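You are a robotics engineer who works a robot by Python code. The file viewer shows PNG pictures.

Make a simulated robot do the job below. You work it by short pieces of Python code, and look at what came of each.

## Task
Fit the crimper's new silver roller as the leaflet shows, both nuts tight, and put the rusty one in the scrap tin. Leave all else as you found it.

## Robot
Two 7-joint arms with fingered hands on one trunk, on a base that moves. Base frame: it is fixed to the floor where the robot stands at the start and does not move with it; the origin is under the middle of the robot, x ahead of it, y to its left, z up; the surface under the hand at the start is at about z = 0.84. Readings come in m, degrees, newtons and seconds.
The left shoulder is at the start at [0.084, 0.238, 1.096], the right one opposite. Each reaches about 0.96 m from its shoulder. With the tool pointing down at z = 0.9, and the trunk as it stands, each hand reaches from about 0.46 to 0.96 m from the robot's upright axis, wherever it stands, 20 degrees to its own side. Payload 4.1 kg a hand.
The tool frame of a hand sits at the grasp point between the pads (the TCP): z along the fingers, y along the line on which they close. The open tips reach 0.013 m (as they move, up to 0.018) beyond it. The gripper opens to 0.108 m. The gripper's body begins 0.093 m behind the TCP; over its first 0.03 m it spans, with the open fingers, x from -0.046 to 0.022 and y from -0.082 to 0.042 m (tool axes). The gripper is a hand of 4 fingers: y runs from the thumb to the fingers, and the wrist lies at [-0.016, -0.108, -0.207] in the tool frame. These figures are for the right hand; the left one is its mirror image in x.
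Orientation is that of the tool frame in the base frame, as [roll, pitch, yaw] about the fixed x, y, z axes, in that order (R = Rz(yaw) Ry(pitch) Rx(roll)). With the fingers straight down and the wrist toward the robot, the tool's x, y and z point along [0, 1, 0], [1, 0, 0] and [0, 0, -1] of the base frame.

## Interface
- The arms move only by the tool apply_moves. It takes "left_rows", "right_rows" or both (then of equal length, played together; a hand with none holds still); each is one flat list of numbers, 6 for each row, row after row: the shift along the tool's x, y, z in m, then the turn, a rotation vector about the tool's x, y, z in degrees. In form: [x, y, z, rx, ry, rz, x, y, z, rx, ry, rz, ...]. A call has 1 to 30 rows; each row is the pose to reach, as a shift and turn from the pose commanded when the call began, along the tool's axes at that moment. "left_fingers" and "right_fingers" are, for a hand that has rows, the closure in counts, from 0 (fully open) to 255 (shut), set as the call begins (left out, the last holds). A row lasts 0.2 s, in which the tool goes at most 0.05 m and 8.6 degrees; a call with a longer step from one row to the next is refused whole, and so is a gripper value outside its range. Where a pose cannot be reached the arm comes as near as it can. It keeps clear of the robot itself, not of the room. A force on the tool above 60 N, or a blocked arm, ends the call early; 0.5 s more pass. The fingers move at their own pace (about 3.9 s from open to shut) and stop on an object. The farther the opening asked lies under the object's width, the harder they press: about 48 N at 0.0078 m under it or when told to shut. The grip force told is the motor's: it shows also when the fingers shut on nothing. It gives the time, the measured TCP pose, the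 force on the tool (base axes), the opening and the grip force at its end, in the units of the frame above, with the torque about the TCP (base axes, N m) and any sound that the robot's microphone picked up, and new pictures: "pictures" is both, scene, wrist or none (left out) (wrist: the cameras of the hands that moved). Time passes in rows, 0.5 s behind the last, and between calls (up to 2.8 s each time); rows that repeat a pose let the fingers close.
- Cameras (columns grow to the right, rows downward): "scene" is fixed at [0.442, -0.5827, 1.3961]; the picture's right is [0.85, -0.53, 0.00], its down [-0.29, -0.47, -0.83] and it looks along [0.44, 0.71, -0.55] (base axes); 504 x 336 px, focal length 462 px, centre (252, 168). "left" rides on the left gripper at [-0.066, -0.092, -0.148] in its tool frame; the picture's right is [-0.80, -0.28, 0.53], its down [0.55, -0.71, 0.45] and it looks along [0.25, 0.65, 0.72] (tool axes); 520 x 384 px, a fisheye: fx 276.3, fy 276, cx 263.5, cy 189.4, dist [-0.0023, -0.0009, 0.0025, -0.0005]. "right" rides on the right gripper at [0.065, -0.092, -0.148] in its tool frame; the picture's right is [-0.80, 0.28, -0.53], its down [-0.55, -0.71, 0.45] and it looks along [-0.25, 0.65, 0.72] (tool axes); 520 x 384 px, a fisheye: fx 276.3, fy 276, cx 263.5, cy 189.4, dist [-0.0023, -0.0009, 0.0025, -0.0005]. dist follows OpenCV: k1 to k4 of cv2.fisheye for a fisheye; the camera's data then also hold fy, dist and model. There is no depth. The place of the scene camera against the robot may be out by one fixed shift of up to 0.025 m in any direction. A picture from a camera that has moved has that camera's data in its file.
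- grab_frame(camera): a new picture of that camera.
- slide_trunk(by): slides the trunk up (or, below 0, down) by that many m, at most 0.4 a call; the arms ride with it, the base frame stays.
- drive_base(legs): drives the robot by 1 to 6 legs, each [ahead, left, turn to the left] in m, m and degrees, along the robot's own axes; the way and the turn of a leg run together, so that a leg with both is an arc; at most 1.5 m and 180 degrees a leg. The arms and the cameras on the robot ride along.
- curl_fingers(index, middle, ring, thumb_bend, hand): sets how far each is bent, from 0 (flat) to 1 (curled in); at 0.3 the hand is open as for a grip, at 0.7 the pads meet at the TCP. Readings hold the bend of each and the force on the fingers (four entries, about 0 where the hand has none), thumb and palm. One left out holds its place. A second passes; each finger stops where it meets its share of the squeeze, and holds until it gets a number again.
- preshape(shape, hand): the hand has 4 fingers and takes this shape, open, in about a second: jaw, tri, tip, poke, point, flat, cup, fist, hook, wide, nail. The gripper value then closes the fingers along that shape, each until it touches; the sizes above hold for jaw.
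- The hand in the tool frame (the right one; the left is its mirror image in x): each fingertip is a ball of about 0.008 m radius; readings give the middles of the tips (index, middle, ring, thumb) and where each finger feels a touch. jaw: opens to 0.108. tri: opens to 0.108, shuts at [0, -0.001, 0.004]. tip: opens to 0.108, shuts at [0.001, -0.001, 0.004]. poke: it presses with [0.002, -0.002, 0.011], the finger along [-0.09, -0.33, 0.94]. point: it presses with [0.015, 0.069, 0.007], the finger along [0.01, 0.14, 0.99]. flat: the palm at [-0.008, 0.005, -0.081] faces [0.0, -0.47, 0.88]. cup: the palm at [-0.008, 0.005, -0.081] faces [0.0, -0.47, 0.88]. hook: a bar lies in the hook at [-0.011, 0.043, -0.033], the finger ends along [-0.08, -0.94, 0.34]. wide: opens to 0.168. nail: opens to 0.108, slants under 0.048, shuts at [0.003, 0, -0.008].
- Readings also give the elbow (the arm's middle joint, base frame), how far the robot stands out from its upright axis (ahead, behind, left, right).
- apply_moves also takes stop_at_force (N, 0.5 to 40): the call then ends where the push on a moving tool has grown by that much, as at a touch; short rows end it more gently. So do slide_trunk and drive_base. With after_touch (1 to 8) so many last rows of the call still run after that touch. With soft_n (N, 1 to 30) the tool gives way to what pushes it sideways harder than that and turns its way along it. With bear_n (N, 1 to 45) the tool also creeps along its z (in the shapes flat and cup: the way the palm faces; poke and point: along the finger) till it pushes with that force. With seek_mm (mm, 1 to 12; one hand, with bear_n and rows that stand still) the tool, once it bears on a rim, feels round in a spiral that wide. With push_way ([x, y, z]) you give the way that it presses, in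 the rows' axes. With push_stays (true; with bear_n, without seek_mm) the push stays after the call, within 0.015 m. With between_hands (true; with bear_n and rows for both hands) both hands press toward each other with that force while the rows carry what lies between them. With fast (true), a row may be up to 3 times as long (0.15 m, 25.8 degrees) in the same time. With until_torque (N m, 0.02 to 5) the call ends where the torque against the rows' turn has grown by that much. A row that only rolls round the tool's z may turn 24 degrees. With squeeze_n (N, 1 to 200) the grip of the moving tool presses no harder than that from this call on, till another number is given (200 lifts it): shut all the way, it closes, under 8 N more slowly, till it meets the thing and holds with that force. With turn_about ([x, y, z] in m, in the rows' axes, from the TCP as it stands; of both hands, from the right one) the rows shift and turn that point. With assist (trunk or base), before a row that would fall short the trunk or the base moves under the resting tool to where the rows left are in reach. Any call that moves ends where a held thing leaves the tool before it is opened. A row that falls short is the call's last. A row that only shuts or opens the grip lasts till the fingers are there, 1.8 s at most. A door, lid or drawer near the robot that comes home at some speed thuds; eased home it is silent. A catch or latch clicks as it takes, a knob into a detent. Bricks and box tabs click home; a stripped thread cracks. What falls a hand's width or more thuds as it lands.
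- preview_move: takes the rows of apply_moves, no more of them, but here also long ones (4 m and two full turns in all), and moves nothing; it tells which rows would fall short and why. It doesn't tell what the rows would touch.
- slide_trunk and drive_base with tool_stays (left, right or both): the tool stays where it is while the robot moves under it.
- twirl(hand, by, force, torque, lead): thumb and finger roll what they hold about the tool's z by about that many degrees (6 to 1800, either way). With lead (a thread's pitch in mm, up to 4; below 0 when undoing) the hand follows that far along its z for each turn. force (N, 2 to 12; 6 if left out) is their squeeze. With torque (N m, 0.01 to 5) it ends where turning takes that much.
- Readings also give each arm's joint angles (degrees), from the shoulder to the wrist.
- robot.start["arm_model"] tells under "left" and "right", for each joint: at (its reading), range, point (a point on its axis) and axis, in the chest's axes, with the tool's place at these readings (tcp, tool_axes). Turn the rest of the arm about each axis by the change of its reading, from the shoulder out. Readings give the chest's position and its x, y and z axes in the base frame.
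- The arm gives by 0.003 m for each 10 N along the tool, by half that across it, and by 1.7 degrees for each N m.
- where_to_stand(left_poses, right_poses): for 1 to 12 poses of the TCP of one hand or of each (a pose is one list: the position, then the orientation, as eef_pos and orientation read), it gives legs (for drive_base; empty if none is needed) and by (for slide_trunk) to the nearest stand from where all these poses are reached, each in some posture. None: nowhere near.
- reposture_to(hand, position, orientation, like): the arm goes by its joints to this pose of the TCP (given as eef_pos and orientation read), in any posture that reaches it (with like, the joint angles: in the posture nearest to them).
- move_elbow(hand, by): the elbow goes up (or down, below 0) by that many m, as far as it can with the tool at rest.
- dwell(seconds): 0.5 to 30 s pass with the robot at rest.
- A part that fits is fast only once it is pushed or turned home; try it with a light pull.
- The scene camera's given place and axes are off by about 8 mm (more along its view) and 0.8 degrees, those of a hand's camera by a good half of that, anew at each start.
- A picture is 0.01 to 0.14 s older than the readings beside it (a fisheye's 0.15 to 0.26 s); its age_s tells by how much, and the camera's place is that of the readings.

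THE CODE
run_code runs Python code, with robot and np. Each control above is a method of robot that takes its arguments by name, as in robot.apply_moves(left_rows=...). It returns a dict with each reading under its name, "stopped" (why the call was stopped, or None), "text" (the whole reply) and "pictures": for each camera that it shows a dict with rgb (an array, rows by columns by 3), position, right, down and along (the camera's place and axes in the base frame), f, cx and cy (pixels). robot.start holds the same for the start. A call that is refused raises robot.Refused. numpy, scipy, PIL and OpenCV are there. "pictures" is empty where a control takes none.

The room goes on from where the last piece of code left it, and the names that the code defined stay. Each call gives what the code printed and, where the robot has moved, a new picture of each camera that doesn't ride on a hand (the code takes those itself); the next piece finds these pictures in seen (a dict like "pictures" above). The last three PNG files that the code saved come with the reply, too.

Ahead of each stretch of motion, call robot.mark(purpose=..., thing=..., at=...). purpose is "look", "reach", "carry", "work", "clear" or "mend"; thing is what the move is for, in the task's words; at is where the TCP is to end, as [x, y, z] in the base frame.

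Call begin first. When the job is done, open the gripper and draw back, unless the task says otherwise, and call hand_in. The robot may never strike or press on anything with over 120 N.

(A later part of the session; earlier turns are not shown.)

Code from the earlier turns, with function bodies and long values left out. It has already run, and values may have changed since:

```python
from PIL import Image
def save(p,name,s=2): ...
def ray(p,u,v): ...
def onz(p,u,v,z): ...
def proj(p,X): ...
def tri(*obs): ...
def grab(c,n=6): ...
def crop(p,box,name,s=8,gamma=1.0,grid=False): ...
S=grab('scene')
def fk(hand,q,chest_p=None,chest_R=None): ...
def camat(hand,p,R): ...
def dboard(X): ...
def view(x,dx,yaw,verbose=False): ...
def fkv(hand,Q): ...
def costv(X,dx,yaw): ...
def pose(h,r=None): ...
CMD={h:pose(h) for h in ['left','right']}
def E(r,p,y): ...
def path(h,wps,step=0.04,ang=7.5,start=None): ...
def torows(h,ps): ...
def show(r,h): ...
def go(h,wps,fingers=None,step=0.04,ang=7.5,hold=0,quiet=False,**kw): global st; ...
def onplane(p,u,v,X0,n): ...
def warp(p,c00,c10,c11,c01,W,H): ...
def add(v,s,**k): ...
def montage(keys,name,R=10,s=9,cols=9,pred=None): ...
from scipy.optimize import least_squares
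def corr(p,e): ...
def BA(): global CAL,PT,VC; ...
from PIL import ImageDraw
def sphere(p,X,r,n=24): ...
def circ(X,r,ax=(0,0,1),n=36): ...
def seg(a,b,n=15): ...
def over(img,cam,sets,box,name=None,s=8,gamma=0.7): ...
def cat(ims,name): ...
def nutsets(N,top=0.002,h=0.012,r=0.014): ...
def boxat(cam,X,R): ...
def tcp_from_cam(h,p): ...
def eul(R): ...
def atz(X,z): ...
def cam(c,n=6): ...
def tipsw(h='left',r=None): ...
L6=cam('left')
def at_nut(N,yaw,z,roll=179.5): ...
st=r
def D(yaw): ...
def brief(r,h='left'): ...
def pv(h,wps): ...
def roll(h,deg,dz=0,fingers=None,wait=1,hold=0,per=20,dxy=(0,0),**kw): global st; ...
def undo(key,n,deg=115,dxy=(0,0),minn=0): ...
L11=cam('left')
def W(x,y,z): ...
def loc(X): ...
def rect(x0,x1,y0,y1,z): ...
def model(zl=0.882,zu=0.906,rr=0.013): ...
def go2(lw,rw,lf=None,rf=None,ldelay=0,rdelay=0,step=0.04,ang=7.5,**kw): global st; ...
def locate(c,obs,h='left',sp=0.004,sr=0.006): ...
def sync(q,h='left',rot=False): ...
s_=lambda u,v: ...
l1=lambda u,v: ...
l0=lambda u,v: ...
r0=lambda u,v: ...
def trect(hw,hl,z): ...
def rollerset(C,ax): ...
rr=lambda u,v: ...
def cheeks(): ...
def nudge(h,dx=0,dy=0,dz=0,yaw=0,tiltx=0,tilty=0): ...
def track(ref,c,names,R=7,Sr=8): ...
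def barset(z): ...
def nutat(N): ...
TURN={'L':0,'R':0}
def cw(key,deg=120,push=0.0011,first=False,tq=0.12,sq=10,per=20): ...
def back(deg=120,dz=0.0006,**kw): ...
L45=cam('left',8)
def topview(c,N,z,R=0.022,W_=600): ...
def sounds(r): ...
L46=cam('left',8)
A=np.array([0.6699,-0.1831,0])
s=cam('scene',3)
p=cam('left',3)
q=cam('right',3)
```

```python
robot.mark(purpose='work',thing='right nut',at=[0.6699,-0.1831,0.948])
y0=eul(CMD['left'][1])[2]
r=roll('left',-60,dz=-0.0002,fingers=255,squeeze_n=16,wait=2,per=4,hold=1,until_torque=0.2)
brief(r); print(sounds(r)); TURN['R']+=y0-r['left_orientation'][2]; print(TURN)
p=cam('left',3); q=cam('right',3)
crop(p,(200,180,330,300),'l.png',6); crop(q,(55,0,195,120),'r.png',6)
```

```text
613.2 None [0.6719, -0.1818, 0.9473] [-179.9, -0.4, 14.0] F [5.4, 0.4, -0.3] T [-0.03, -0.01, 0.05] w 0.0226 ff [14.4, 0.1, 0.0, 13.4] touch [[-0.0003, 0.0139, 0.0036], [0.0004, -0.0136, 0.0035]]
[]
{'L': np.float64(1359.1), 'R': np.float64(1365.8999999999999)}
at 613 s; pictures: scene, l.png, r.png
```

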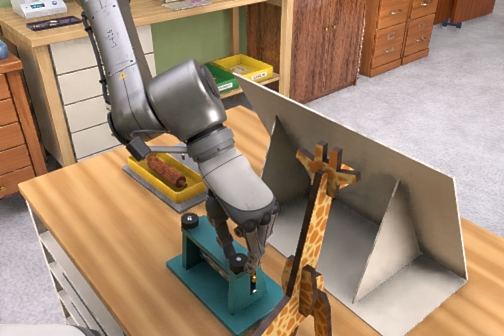

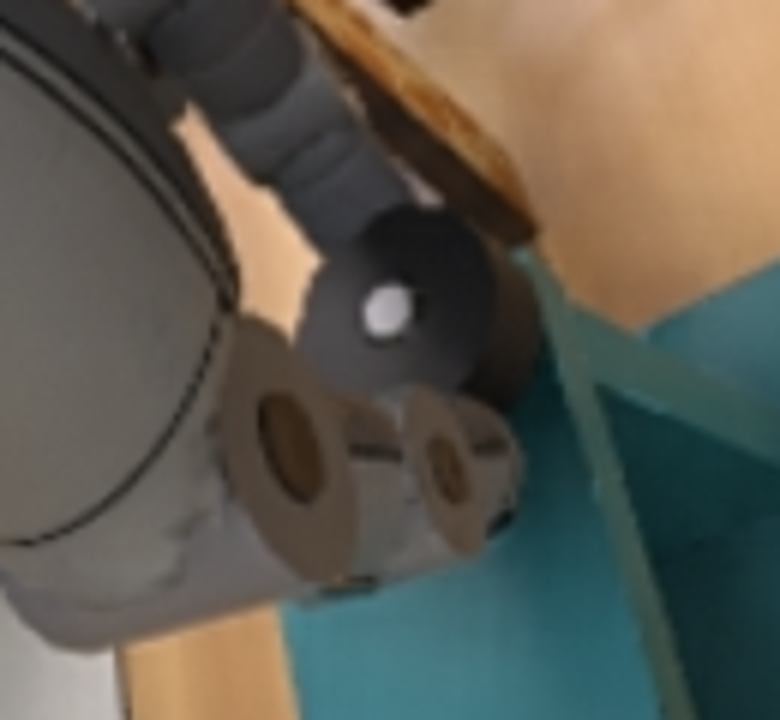

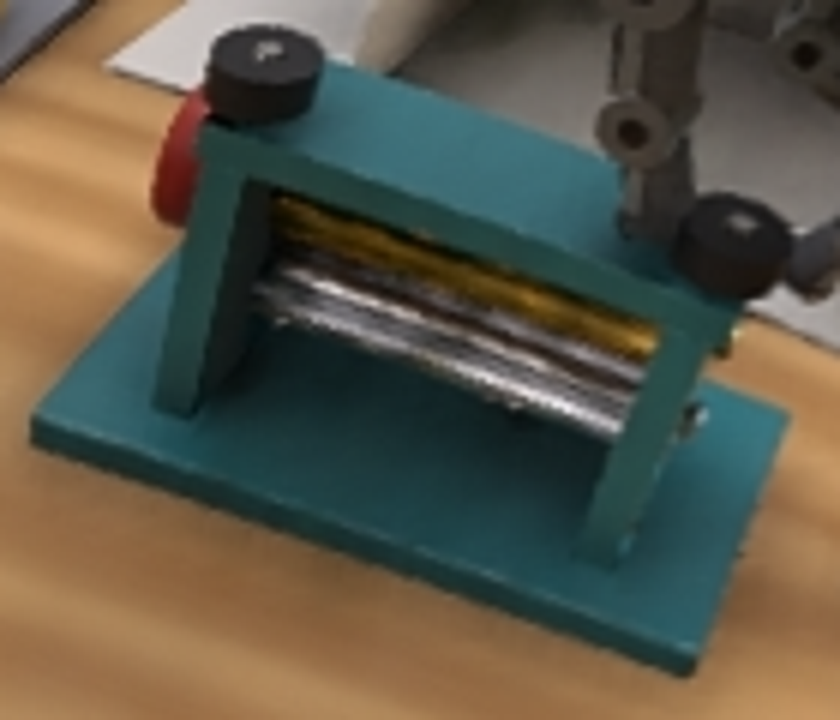

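```python
robot.mark(purpose='work',thing='right nut',at=[0.6699,-0.1831,0.948])
r=back(99,dz=0.0002); brief(r)
if not r['stopped']:
    r=cw('R',110,push=0.0004,per=6,sq=16,tq=0.2); print(sounds(r))
p=cam('left',3); q=cam('right',3)
crop(p,(200,180,330,300),'l.png',6); crop(q,(55,0,195,120),'r.png',6)
print(CMD['left'][0],eul(CMD['left'][1]))
```

```text
616.6 None [0.6694, -0.1831, 0.9473] [179.9, -0.2, 112.9] F [0.0, -0.5, 0.1] T [-0.01, -0.01, -0.04] w 0.0372 ff [0.0, 0.1, 0.1, 0.1] touch []
1389 619.9 stopped in row 5 (left hand): the torque grew by the amount asked; the commanded pose is now the measured one [0.6692, -0.1822, 0.9483] [-179.8, -0.2, 89.4] F [-0.5, -0.1, -0.3] T [-0.01, -0.02, 0.18] w 0.0245 ff [15.4, 0.0, 0.1, 15.4] touch [[-0.0018, 0.0152, 0.0042], [0.0007, -0.0129, 0.0022]]
['stopped in row 5 (left hand): the torque grew by the amount asked; the commanded pose is now the measured one']
[ 0.6699 -0.1831  0.9484] [-180.     0.    89.4]
at 620 s; pictures: scene, l.png, r.png
```

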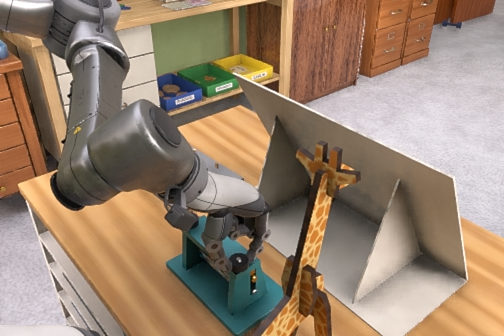

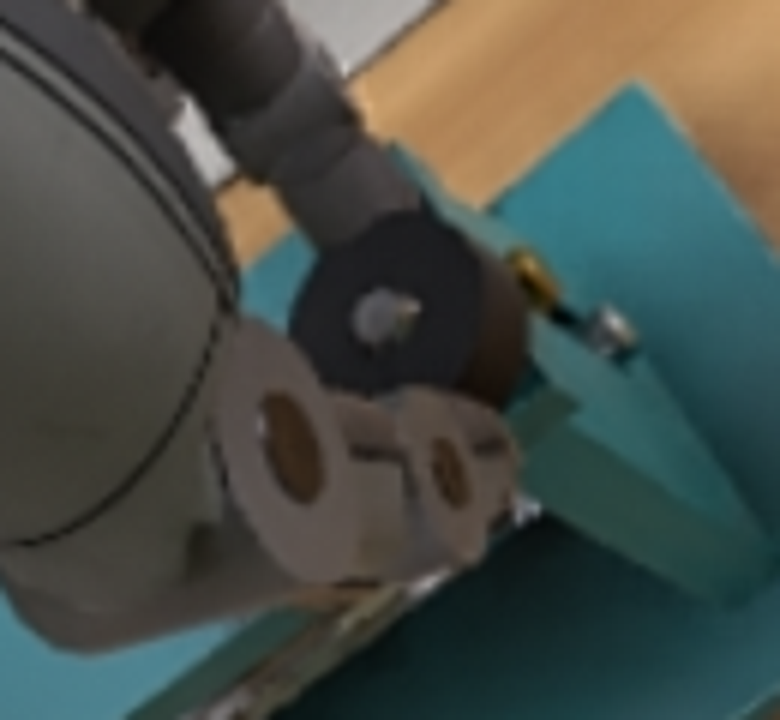

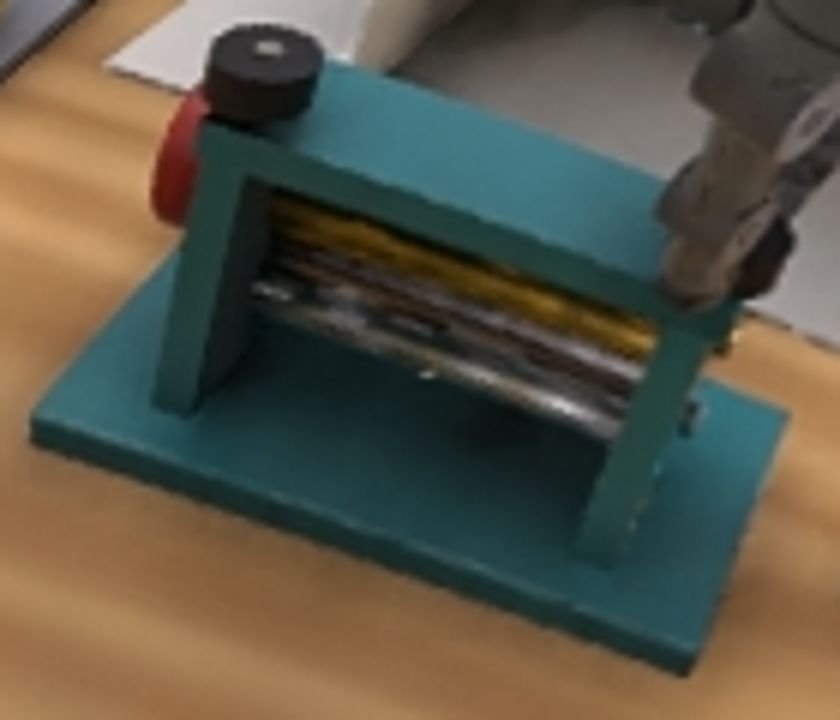

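```python
robot.mark(purpose='work',thing='right nut',at=[0.6699,-0.1831,0.948])
y0=eul(CMD['left'][1])[2]
r=roll('left',-20,wait=0,per=4,hold=2,until_torque=0.16)
brief(r); print(sounds(r)); TURN['R']+=y0-r['left_orientation'][2]; print(TURN)
p=cam('left',3); q=cam('right',3)
crop(p,(200,180,330,300),'l.png',6); crop(q,(55,0,195,120),'r.png',6)
```

```text
622.2 None [0.6703, -0.181, 0.9473] [-179.7, -0.3, 69.0] F [1.82, 3.08, 0.02] T [-0.02, -0.1, 0.07] w 0.0244 ff [14.5, 0.0, 0.1, 13.8] touch [[-0.0004, 0.0137, 0.0039], [0.0, -0.013, 0.0028]]
[]
{'L': np.float64(1359.1), 'R': np.float64(1409.7)}
at 622 s; pictures: scene, l.png, r.png
```

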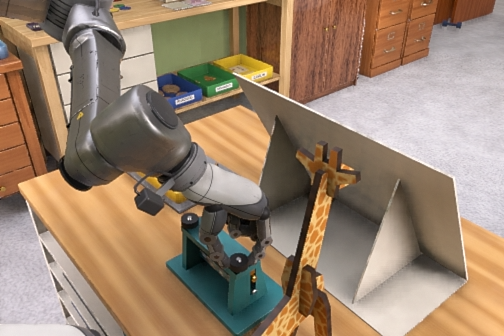

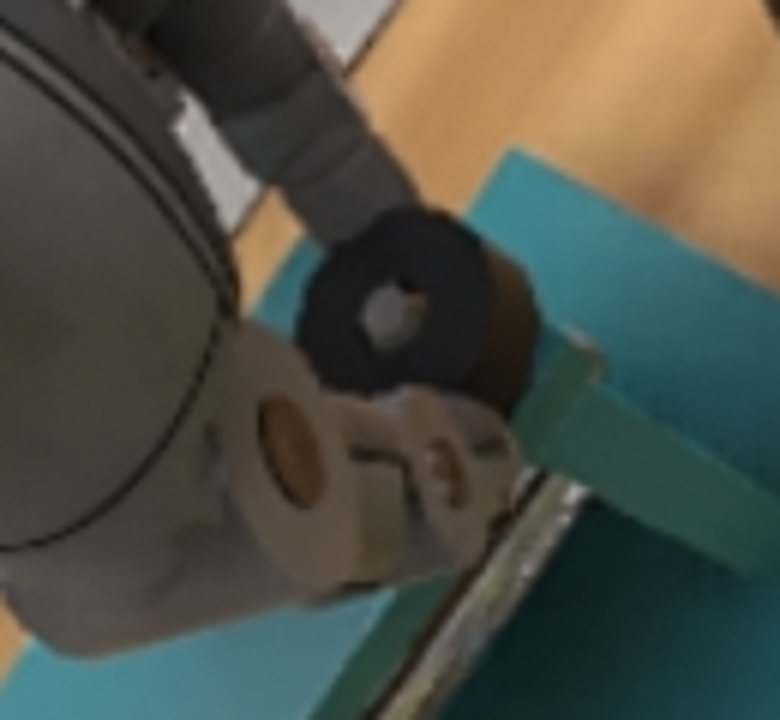

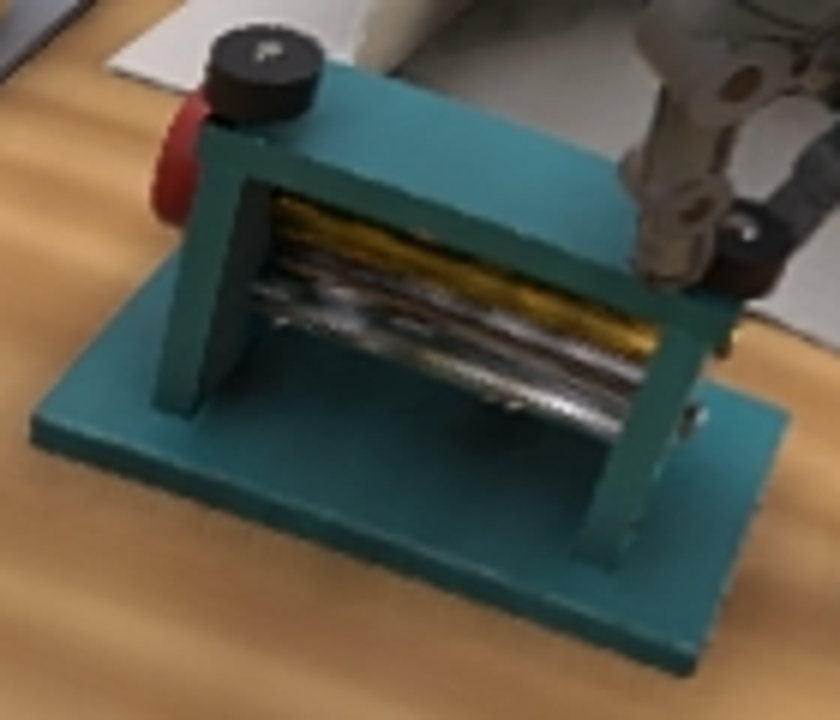

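```python
P69=cam('left',16); Q69=cam('right',16)
robot.mark(purpose='work',thing='right nut',at=[0.6699,-0.1831,0.9488])
y0=eul(CMD['left'][1])[2]
r=roll('left',-70,dz=0.0004,wait=0,per=5,hold=0,until_torque=0.2)
brief(r); print(sounds(r)); TURN['R']+=y0-r['left_orientation'][2]; print(TURN)
p=cam('left',16); q=cam('right',16)
cat([crop(P69,(240,205,300,260),None,12,0.6),crop(p,(240,205,300,260),None,12,0.6)],'l.png'); crop(q,(55,0,195,120),'r.png',6)
```

```text
626.7 None [0.6692, -0.1829, 0.9477] [179.9, 0.2, -0.9] F [-1.7, 0.8, -0.1] T [0.0, 0.0, 0.2] w 0.0255 ff [14.9, 0.0, 0.0, 15.5] touch [[-0.0015, 0.0144, 0.0032], [0.0012, -0.0126, 0.0029]]
[]
{'L': np.float64(1359.1), 'R': np.float64(1480.0)}
at 627 s; pictures: scene, l.png, r.png
```

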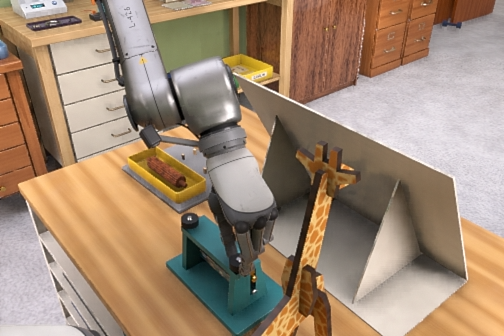

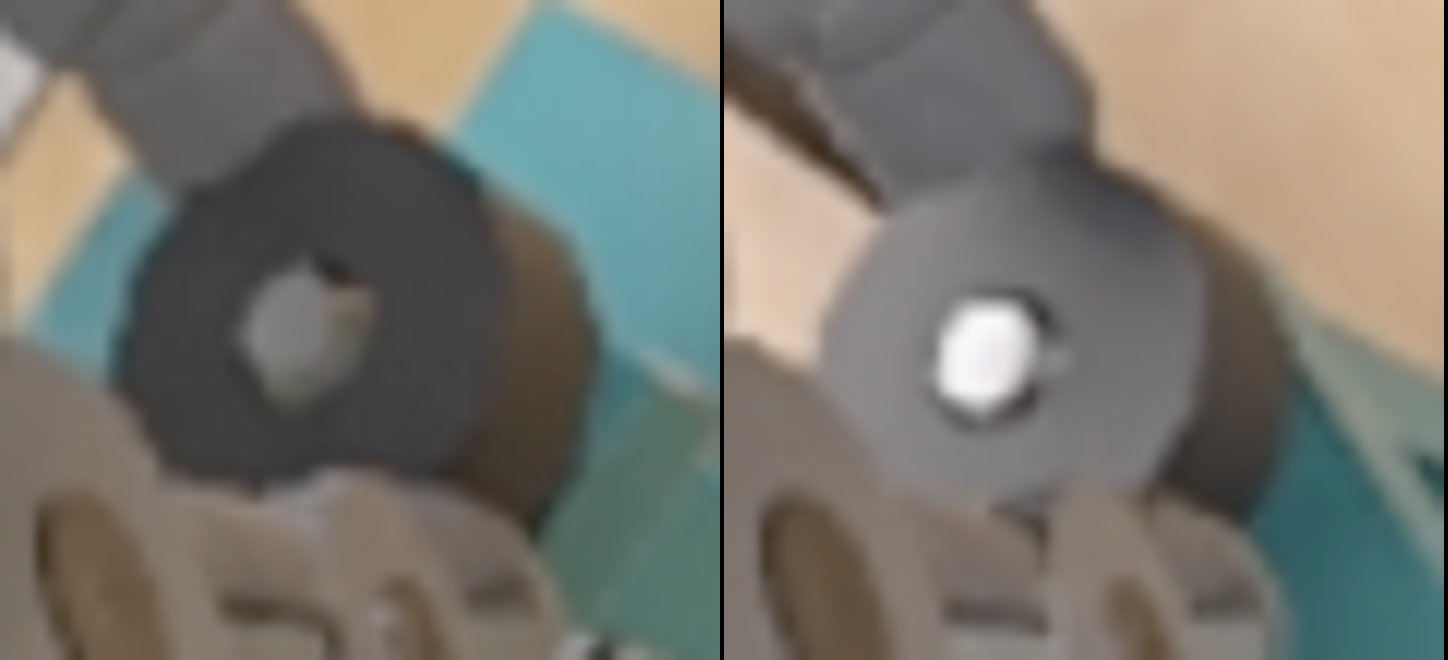

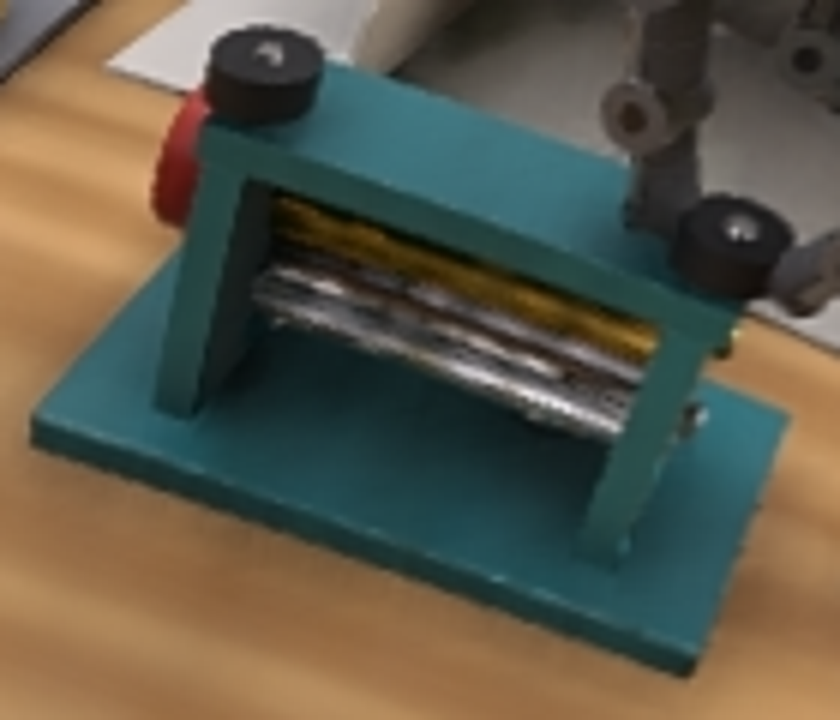

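```python
names=[k for k,v in globals().items() if isinstance(v,dict) and 'rgb' in v]
for k in names: print(k,np.round(globals()[k]['position'],3))
Pm1=p; Qm1=q
s=cam('scene',16)
cat([crop(Q69,(80,0,125,40),None,16,0.7),crop(q,(80,0,125,40),None,16,0.7)],'a.png')
cat([crop(S,(170,200,215,245),None,16,0.7),crop(s,(170,200,215,245),None,16,0.7)],'b.png')
print(Q69['position'],q['position'])
```

```text
p [ 0.604 -0.082  1.098]
S [ 0.442 -0.583  1.396]
L0 [0.436 0.306 1.208]
R0 [ 0.429 -0.009  1.119]
L1 [0.571 0.047 1.458]
R1 [ 0.408 -0.222  1.37 ]
s [ 0.436 -0.59   1.396]
L2 [0.914 0.059 1.274]
L3 [ 0.583 -0.063  1.278]
L4 [ 0.567 -0.145  1.168]
S4 [ 0.442 -0.583  1.396]
R4 [ 0.407 -0.224  1.369]
L5 [ 0.567 -0.142  1.117]
L6 [ 0.563 -0.142  1.096]
S6 [ 0.438 -0.59   1.398]
R6 [ 0.412 -0.221  1.364]
L7 [ 0.609 -0.173  1.099]
S7 [ 0.438 -0.59   1.398]
R7 [ 0.412 -0.221  1.364]
S8 [ 0.438 -0.59   1.398]
L8 [ 0.606 -0.28   1.12 ]
S9 [ 0.438 -0.59   1.398]
L9 [ 0.621 -0.076  1.002]
L10 [ 0.624 -0.076  1.119]
S10 [ 0.438 -0.59   1.398]
L11 [ 0.603 -0.281  1.101]
S11 [ 0.438 -0.59   1.398]
R11 [ 0.413 -0.222  1.364]
L12 [ 0.526 -0.077  1.002]
S12 [ 0.438 -0.59   1.398]
R12 [ 0.412 -0.221  1.365]
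R13 [ 0.573 -0.068  1.127]
L13 [0.503 0.123 1.14 ]
S13 [ 0.436 -0.59   1.396]
R14 [ 0.57  -0.066  1.074]
L14 [0.503 0.123 1.14 ]
S14 [ 0.436 -0.59   1.396]
R15 [ 0.571 -0.066  1.104]
L15 [0.503 0.123 1.14 ]
S15 [ 0.436 -0.59   1.396]
L16 [0.502 0.122 1.141]
S16 [ 0.436 -0.59   1.396]
R16 [ 0.339 -0.247  1.143]
L17 [ 0.591 -0.198  1.126]
q [ 0.343 -0.247  1.143]
L18 [ 0.592 -0.2    1.055]
R18 [ 0.34  -0.249  1.145]
S18 [ 0.436 -0.59   1.396]
L19 [ 0.592 -0.197  1.056]
R19 [ 0.34  -0.249  1.145]
S19 [ 0.436 -0.59   1.396]
L20 [ 0.592 -0.197  1.086]
R20 [ 0.34  -0.249  1.145]
S20 [ 0.436 -0.59   1.396]
L21 [0.523 0.084 1.006]
S21 [ 0.436 -0.59   1.396]
L22 [0.522 0.081 1.005]
L23 [0.522 0.081 1.005]
L24 [ 0.592 -0.205  1.061]
R24 [ 0.34  -0.249  1.145]
S24 [ 0.436 -0.59   1.396]
L25 [ 0.593 -0.202  1.029]
R25 [ 0.34  -0.249  1.145]
S25 [ 0.436 -0.59   1.396]
L26 [ 0.595 -0.202  1.087]
R26 [ 0.34  -0.249  1.145]
S26 [ 0.436 -0.59   1.396]
L27 [0.633 0.114 1.051]
S27 [ 0.436 -0.59   1.396]
L28 [0.631 0.113 1.028]
S28 [ 0.436 -0.59   1.396]
L29 [0.718 0.129 1.05 ]
S29 [ 0.436 -0.59   1.396]
L30 [0.717 0.129 1.063]
L31 [ 0.594 -0.202  1.106]
S31 [ 0.436 -0.59   1.396]
R31 [ 0.34  -0.249  1.145]
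q31 [ 0.594 -0.204  1.106]
q26 [ 0.595 -0.202  1.087]
RQ [ 0.338 -0.247  1.145]
L32 [ 0.595 -0.202  1.093]
S32 [ 0.436 -0.59   1.396]
R32 [ 0.34  -0.249  1.145]
q32 [ 0.594 -0.202  1.093]
RQ2 [ 0.339 -0.248  1.144]
L33 [ 0.595 -0.201  1.03 ]
S33 [ 0.436 -0.59   1.396]
R33 [ 0.34  -0.249  1.145]
L34 [0.523 0.082 1.039]
S34 [ 0.436 -0.59   1.396]
R34 [ 0.34  -0.247  1.143]
L35 [ 0.593 -0.199  1.1  ]
S35 [ 0.436 -0.59   1.396]
R35 [ 0.34  -0.247  1.143]
q35 [ 0.593 -0.199  1.101]
L36 [ 0.592 -0.196  1.055]
S36 [ 0.436 -0.59   1.396]
R36 [ 0.34  -0.247  1.142]
L37 [0.506 0.124 1.139]
S37 [ 0.436 -0.59   1.396]
R37 [ 0.568 -0.064  1.107]
L38 [0.505 0.123 1.139]
S38 [ 0.436 -0.59   1.396]
R38 [ 0.571 -0.066  1.103]
q16 [0.503 0.123 1.141]
q38 [0.505 0.124 1.138]
q15 [0.504 0.124 1.141]
L39 [0.505 0.123 1.139]
S39 [ 0.436 -0.59   1.396]
R39 [ 0.573 -0.065  1.073]
L40 [ 0.62  -0.081  1.03 ]
S40 [ 0.436 -0.59   1.396]
R40 [ 0.344 -0.247  1.142]
q9 [ 0.62  -0.08   1.003]
q40 [ 0.619 -0.081  1.033]
L41 [ 0.62  -0.083  1.006]
L42 [ 0.609 -0.174  1.119]
S42 [ 0.436 -0.59   1.396]
R42 [ 0.343 -0.248  1.143]
Lr [ 0.604 -0.282  1.121]
Lo [ 0.602 -0.283  1.103]
q41 [ 0.62  -0.082  1.006]
q42 [ 0.609 -0.175  1.117]
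L43 [ 0.606 -0.174  1.102]
S43 [ 0.436 -0.59   1.396]
L44 [ 0.547 -0.123  1.097]
S44 [ 0.436 -0.59   1.396]
R44 [ 0.344 -0.247  1.143]
L45 [ 0.534 -0.075  1.097]
L46 [ 0.534 -0.051  1.096]
L47 [ 0.525 -0.081  1.027]
q12 [ 0.523 -0.08   1.006]
q47 [ 0.523 -0.081  1.027]
L48 [ 0.526 -0.081  1.003]
q48 [ 0.525 -0.081  1.004]
L49 [ 0.604 -0.281  1.117]
S49 [ 0.436 -0.59   1.396]
q49 [ 0.605 -0.281  1.117]
L50 [ 0.6   -0.28   1.116]
S50 [ 0.436 -0.59   1.396]
R50 [ 0.343 -0.247  1.143]
q50 [ 0.601 -0.28   1.115]
RQ3 [ 0.341 -0.247  1.144]
L51 [ 0.601 -0.281  1.101]
S51 [ 0.436 -0.59   1.396]
L52 [ 0.606 -0.081  1.096]
S52 [ 0.436 -0.59   1.396]
P69 [ 0.554 -0.209  1.098]
Q69 [ 0.344 -0.248  1.142]
[ 0.344  -0.2476  1.1424] [ 0.3427 -0.2472  1.1426]
at 627 s; pictures: a.png, b.png
```

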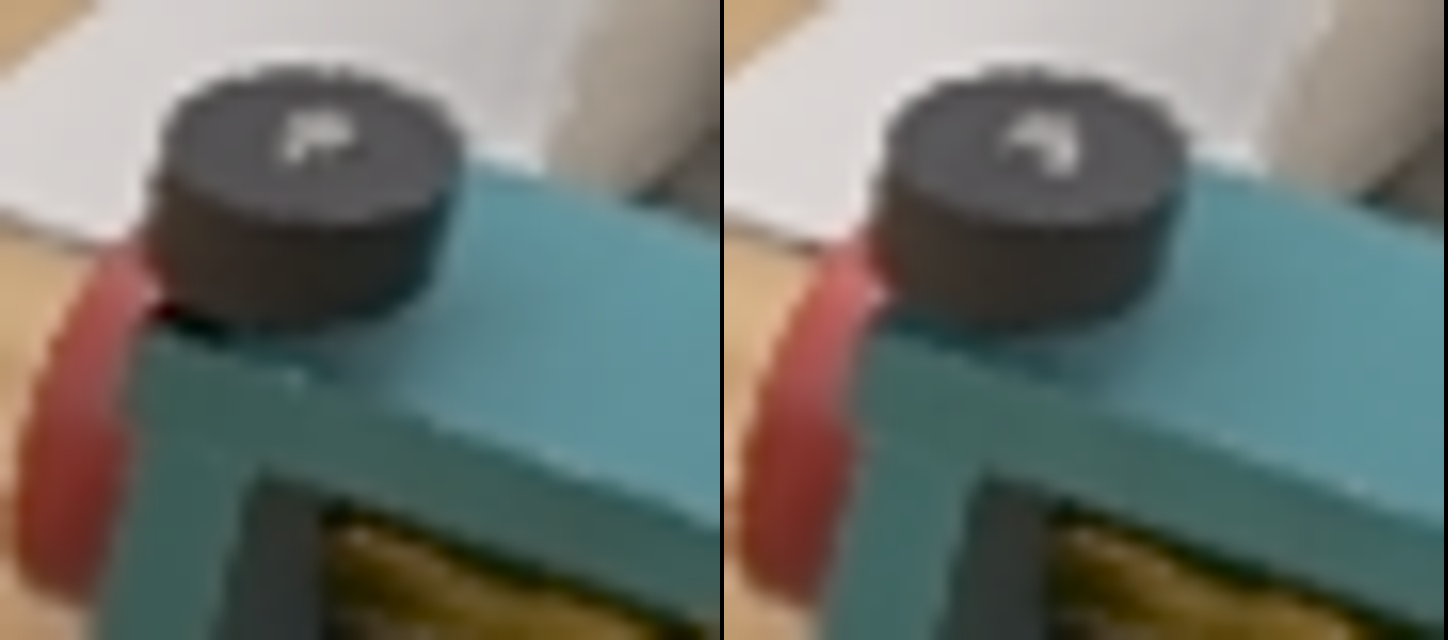

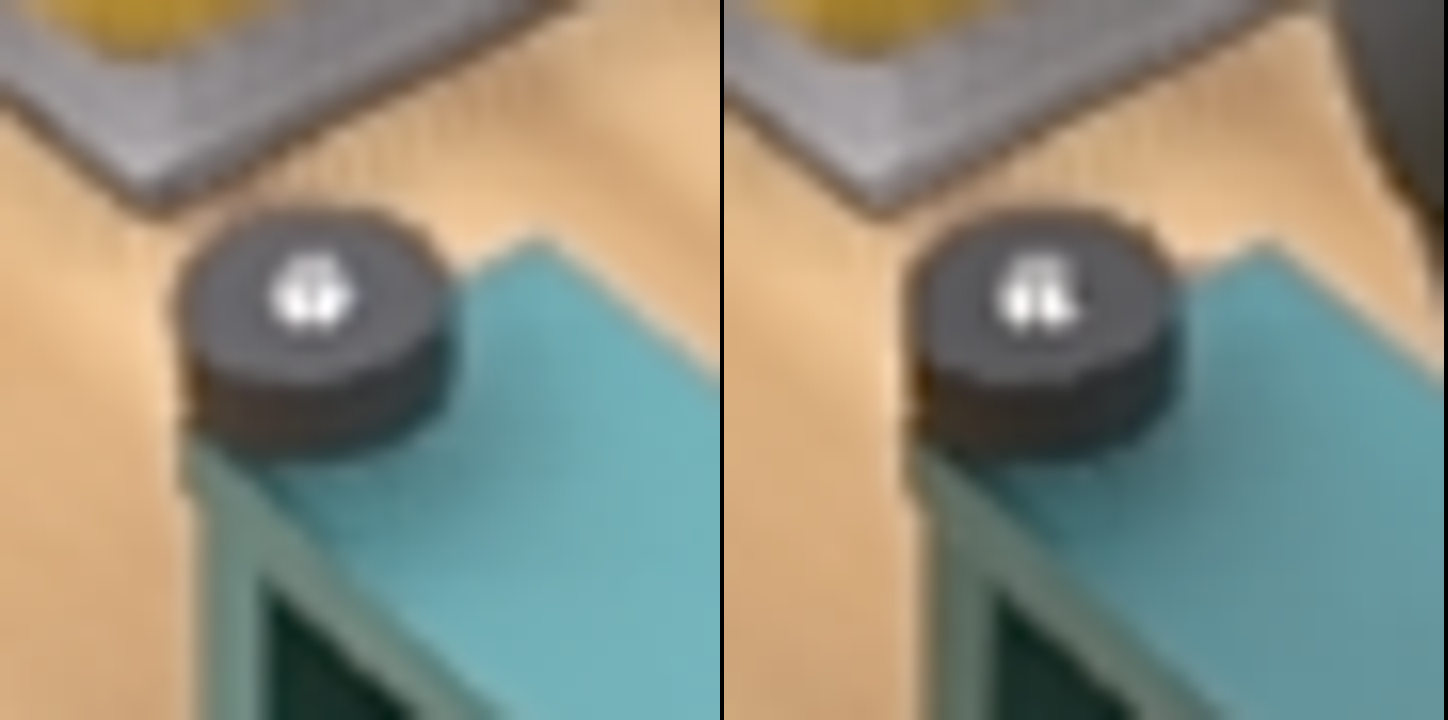

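```python
ims=[]
for c in (P69,Pm1,L11):
    t=topview(c,A,0.946,W_=500)
    ims.append(t if isinstance(t,Image.Image) else Image.fromarray(t))
cat(ims,'t.png')
cat([crop(c,(235,195,305,265),None,7,0.6) for c in (L6,L45,L46)],'u.png')
```

```text
at 627 s; pictures: t.png, u.png
```

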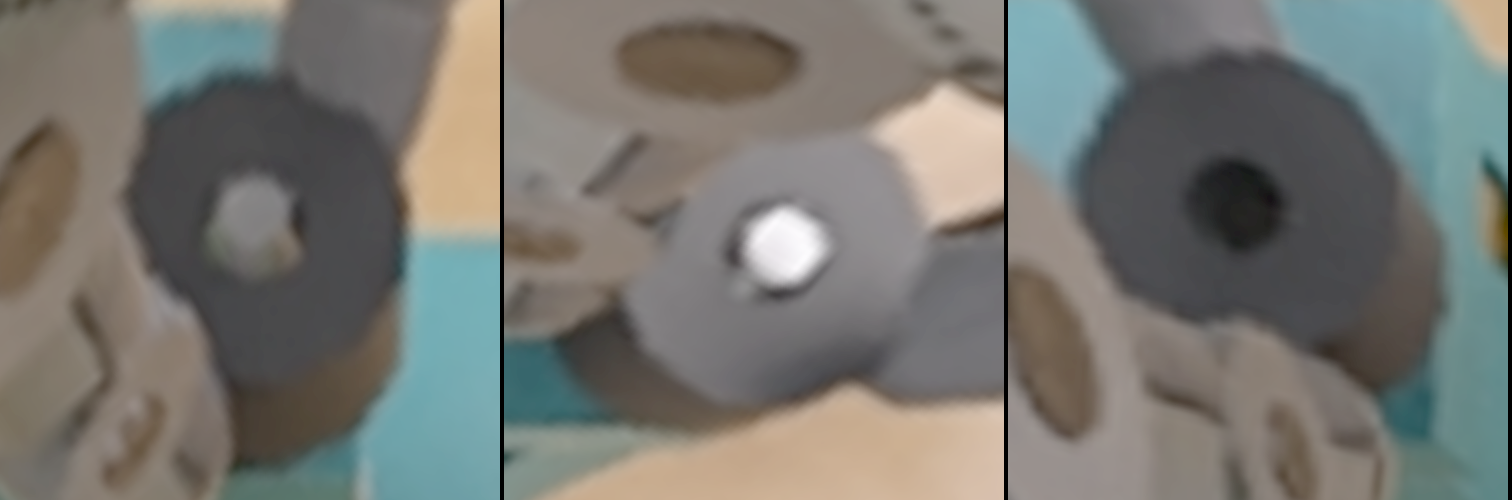

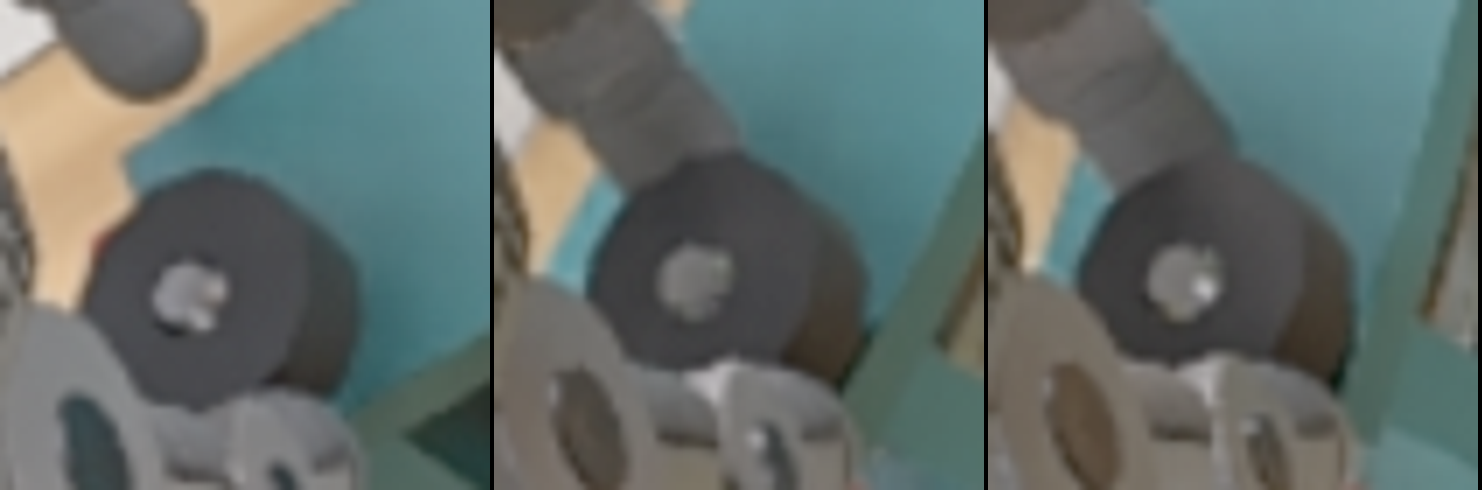

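```python
robot.mark(purpose='work',thing='right nut',at=[0.6699,-0.1831,0.9488])
y0=eul(CMD['left'][1])[2]
r=roll('left',-9,fingers=255,squeeze_n=20,wait=1,per=3,hold=2,until_torque=0.14)
brief(r); print(sounds(r)); TURN['R']+=y0-r['left_orientation'][2]; print(TURN)
p=cam('left',16); q=cam('right',16)
cat([crop(Pm1,(240,205,300,260),None,12,0.6),crop(p,(240,205,300,260),None,12,0.6)],'l.png'); crop(q,(55,0,195,120),'r.png',6)
```

```text
628.4 None [0.6695, -0.1831, 0.9465] [-179.9, 0.3, -10.0] F [-4.51, 2.51, 0.01] T [0.0, 0.01, 0.1] w 0.0239 ff [16.3, 0.0, 0.0, 19.1] touch [[-0.0014, 0.0144, 0.005], [0.0024, -0.0127, 0.0026]]
[]
{'L': np.float64(1359.1), 'R': np.float64(1489.4)}
at 628 s; pictures: scene, l.png, r.png
```

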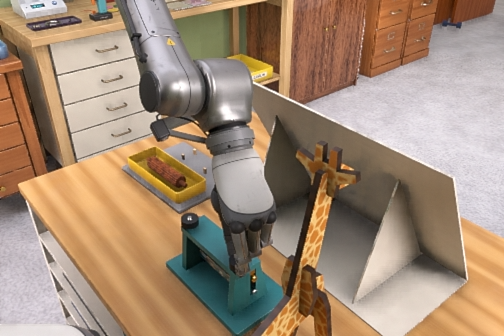

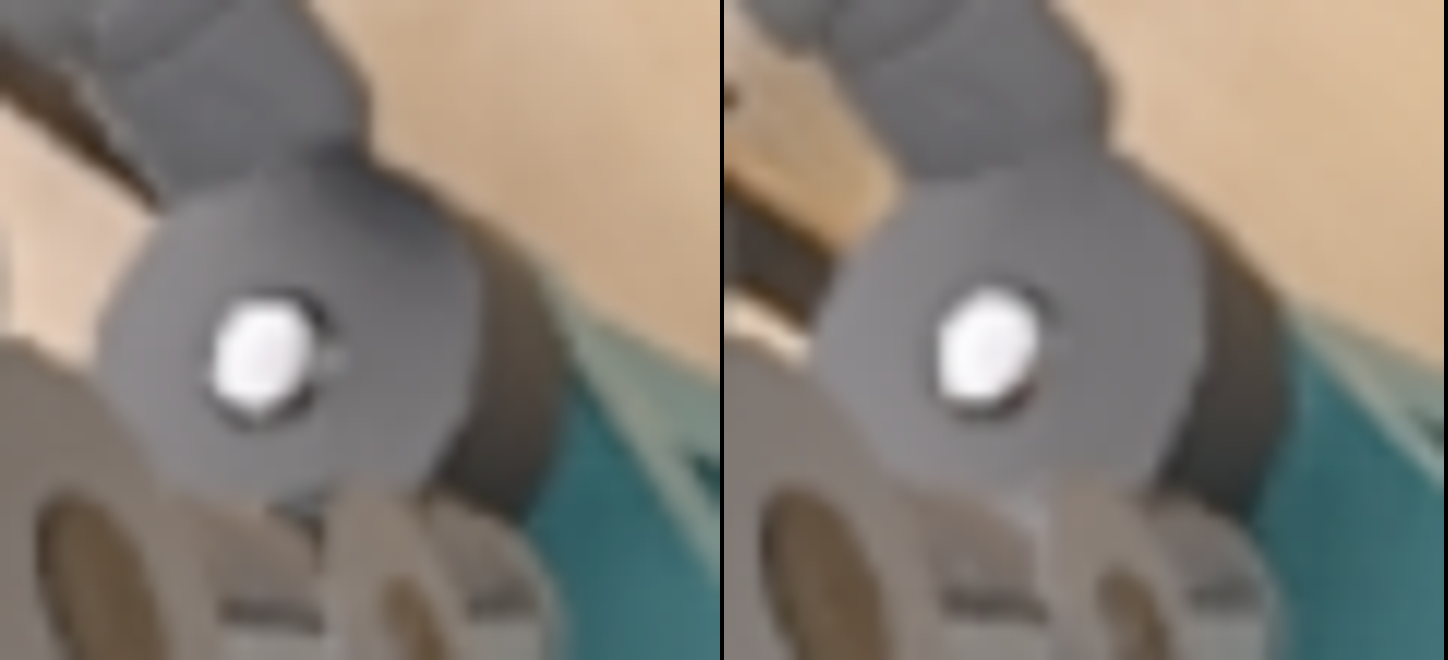

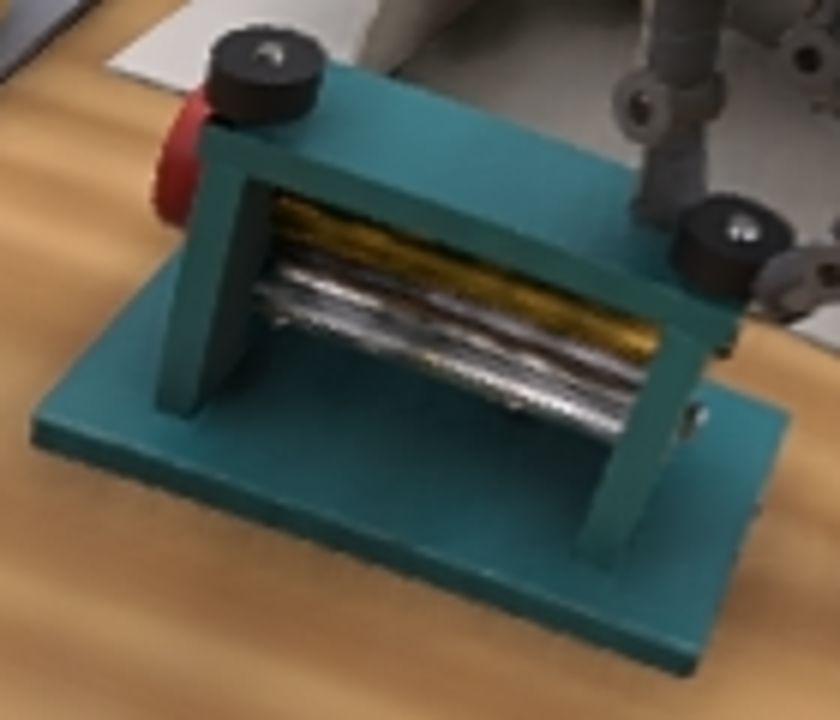

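```python
from scipy.ndimage import map_coordinates, gaussian_filter1d
Pm10=cam('left',24)
def polar(c,C,z,rs,ths):
    X=np.array([[C[0]+r*np.cos(t),C[1]+r*np.sin(t),z] for t in np.radians(ths) for r in rs])
    uv=proj(c,X); a=(c['rgb']/255.)**0.55
    return np.stack([map_coordinates(a[...,k],[uv[:,1]-0.5,uv[:,0]-0.5],order=3) for k in range(3)],-1).reshape(len(ths),len(rs),3)
rs=np.arange(0.009,0.018,0.00005); ths=np.arange(0,360,0.25)
ims=[]
for c in (P69,Pm1,Pm10):
    ims.append(topview(c,A,0.946,W_=500))
cat(ims,'t.png')
```

```text
at 628 s; pictures: t.png
```

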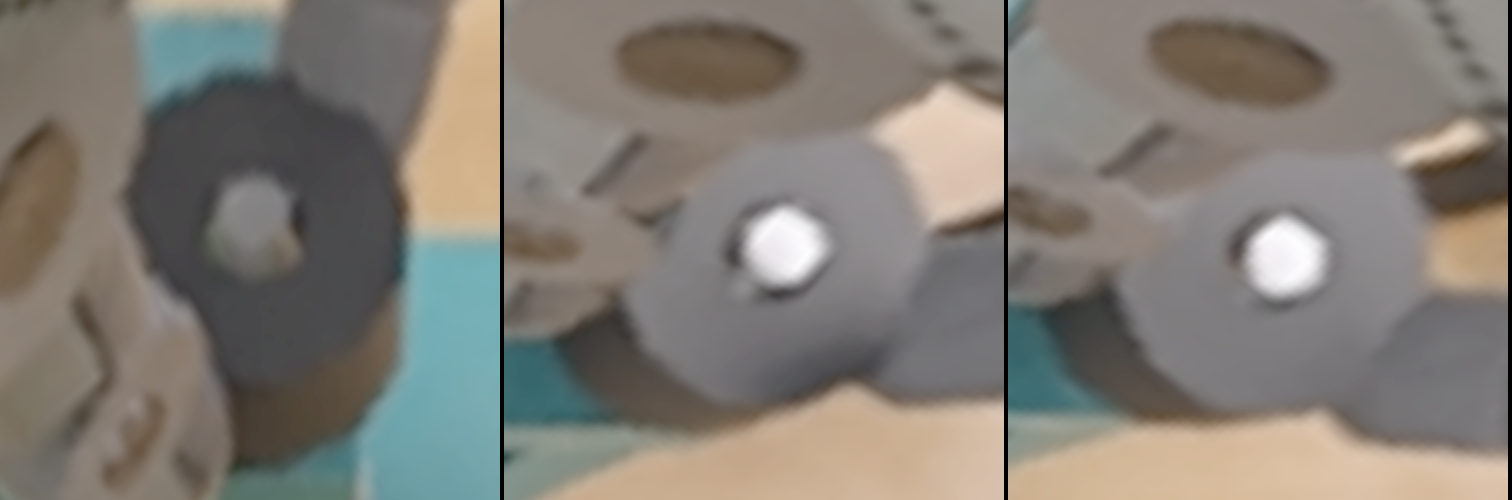

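```python
def edges(c,C,ranges,N=A,z=0.946,r0=150,dr=28):
    a=np.asarray(topview(c,N,z,W_=500)).astype(float); pts=[]
    for lo,hi in ranges:
        for t in np.radians(np.arange(lo,hi,1.0)):
            rr_=np.arange(r0-dr,r0+dr,0.25); u=C[0]+rr_*np.cos(t); v=C[1]-rr_*np.sin(t)
            pr=np.stack([map_coordinates(a[...,k],[v,u],order=1) for k in range(3)],-1)
            g=np.linalg.norm(gaussian_filter1d(pr,16,axis=0,order=1),axis=1)
            i=np.argmax(g[12:-12])+12; pts.append((u[i],v[i]))
    return np.array(pts),a
def fitpoly(pts,C,n):
    out=[]
    for ph in np.arange(0,360/n,1.5):
        def res(x):
            d=pts-x[:2]; t=np.degrees(np.arctan2(-d[:,1],d[:,0])); k=(t-ph)%(360/n)-180/n
            return np.hypot(*d.T)-x[2]/np.cos(np.radians(k))
        s_=least_squares(res,[C[0],C[1],150],loss='soft_l1',f_scale=1.5); out.append((ph,s_.cost/len(pts),s_.x))
    return out
sets={'P69':(P69,(265,230),[(85,165),(-20,20),(-95,-25)]),'Pm1':(Pm1,(271,265),[(15,48),(198,270),(285,300)]),'Pm10':(Pm10,(267,272),[(-5,40),(188,262)])}
ims=[]
for k,(c,C,rg) in sets.items():
    pts,a=edges(c,C,rg,r0=148)
    im=Image.fromarray(a.astype(np.uint8)); d=ImageDraw.Draw(im)
    for u,v in pts: d.point((u,v),fill=(255,0,0))
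    ims.append(im)
    for n in (10,12,16):
        o=fitpoly(pts,C,n); b=min(o,key=lambda x:x[1]); print(k,n,b[0],round(b[1],2),round(max(x[1] for x in o),2),b[2])
cat(ims,'t.png')
```

```text
P69 10 24.0 5.95 7.18 [257.6061 226.606  151.7788]
P69 12 9.0 5.86 6.67 [255.9145 227.1468 153.2314]
P69 16 15.0 5.85 6.34 [256.0928 227.4395 154.5242]
Pm1 10 3.0 5.43 6.26 [268.5153 254.447  154.7546]
Pm1 12 6.0 4.96 5.87 [267.5774 252.5386 155.4979]
Pm1 16 12.0 4.82 5.45 [267.1971 252.2654 156.535 ]
Pm10 10 27.0 4.81 6.01 [269.9869 271.2553 154.4994]
Pm10 12 15.0 4.83 5.81 [267.7948 264.2735 156.775 ]
Pm10 16 16.5 4.86 5.39 [268.4778 265.7829 157.1841]
at 628 s; pictures: t.png
```

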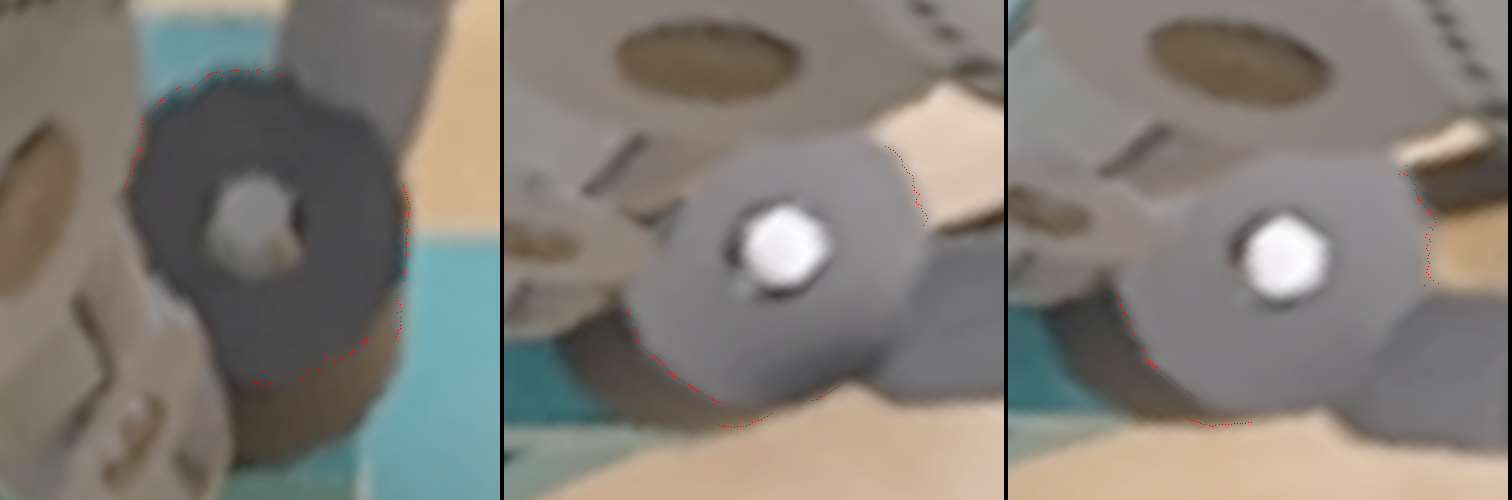

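```python
robot.mark(purpose='work',thing='right nut',at=[0.6699,-0.1831,0.949])
r=back(118,dz=0.0002,hold=1); brief(r); print(CMD['left'][0])
P108=cam('left',16); s=cam('scene',24); q=cam('right',8)
cat([crop(S,(222,245,258,281),None,20,0.6),crop(s,(222,245,258,281),None,20,0.6)],'b.png')
cat([crop(L6,(240,205,300,260),None,12,0.6),crop(P108,(240,205,300,260),None,12,0.6)],'l.png')
```

```text
632.2 None [0.6691, -0.1825, 0.9484] [-179.7, -0.3, 107.8] F [-0.5, 0.5, 0.1] T [0.03, 0.02, 0.0] w 0.0395 ff [0.0, 0.0, 0.0, 0.0] touch []
[ 0.6699 -0.1831  0.949 ]
at 632 s; pictures: scene, b.png, l.png
```

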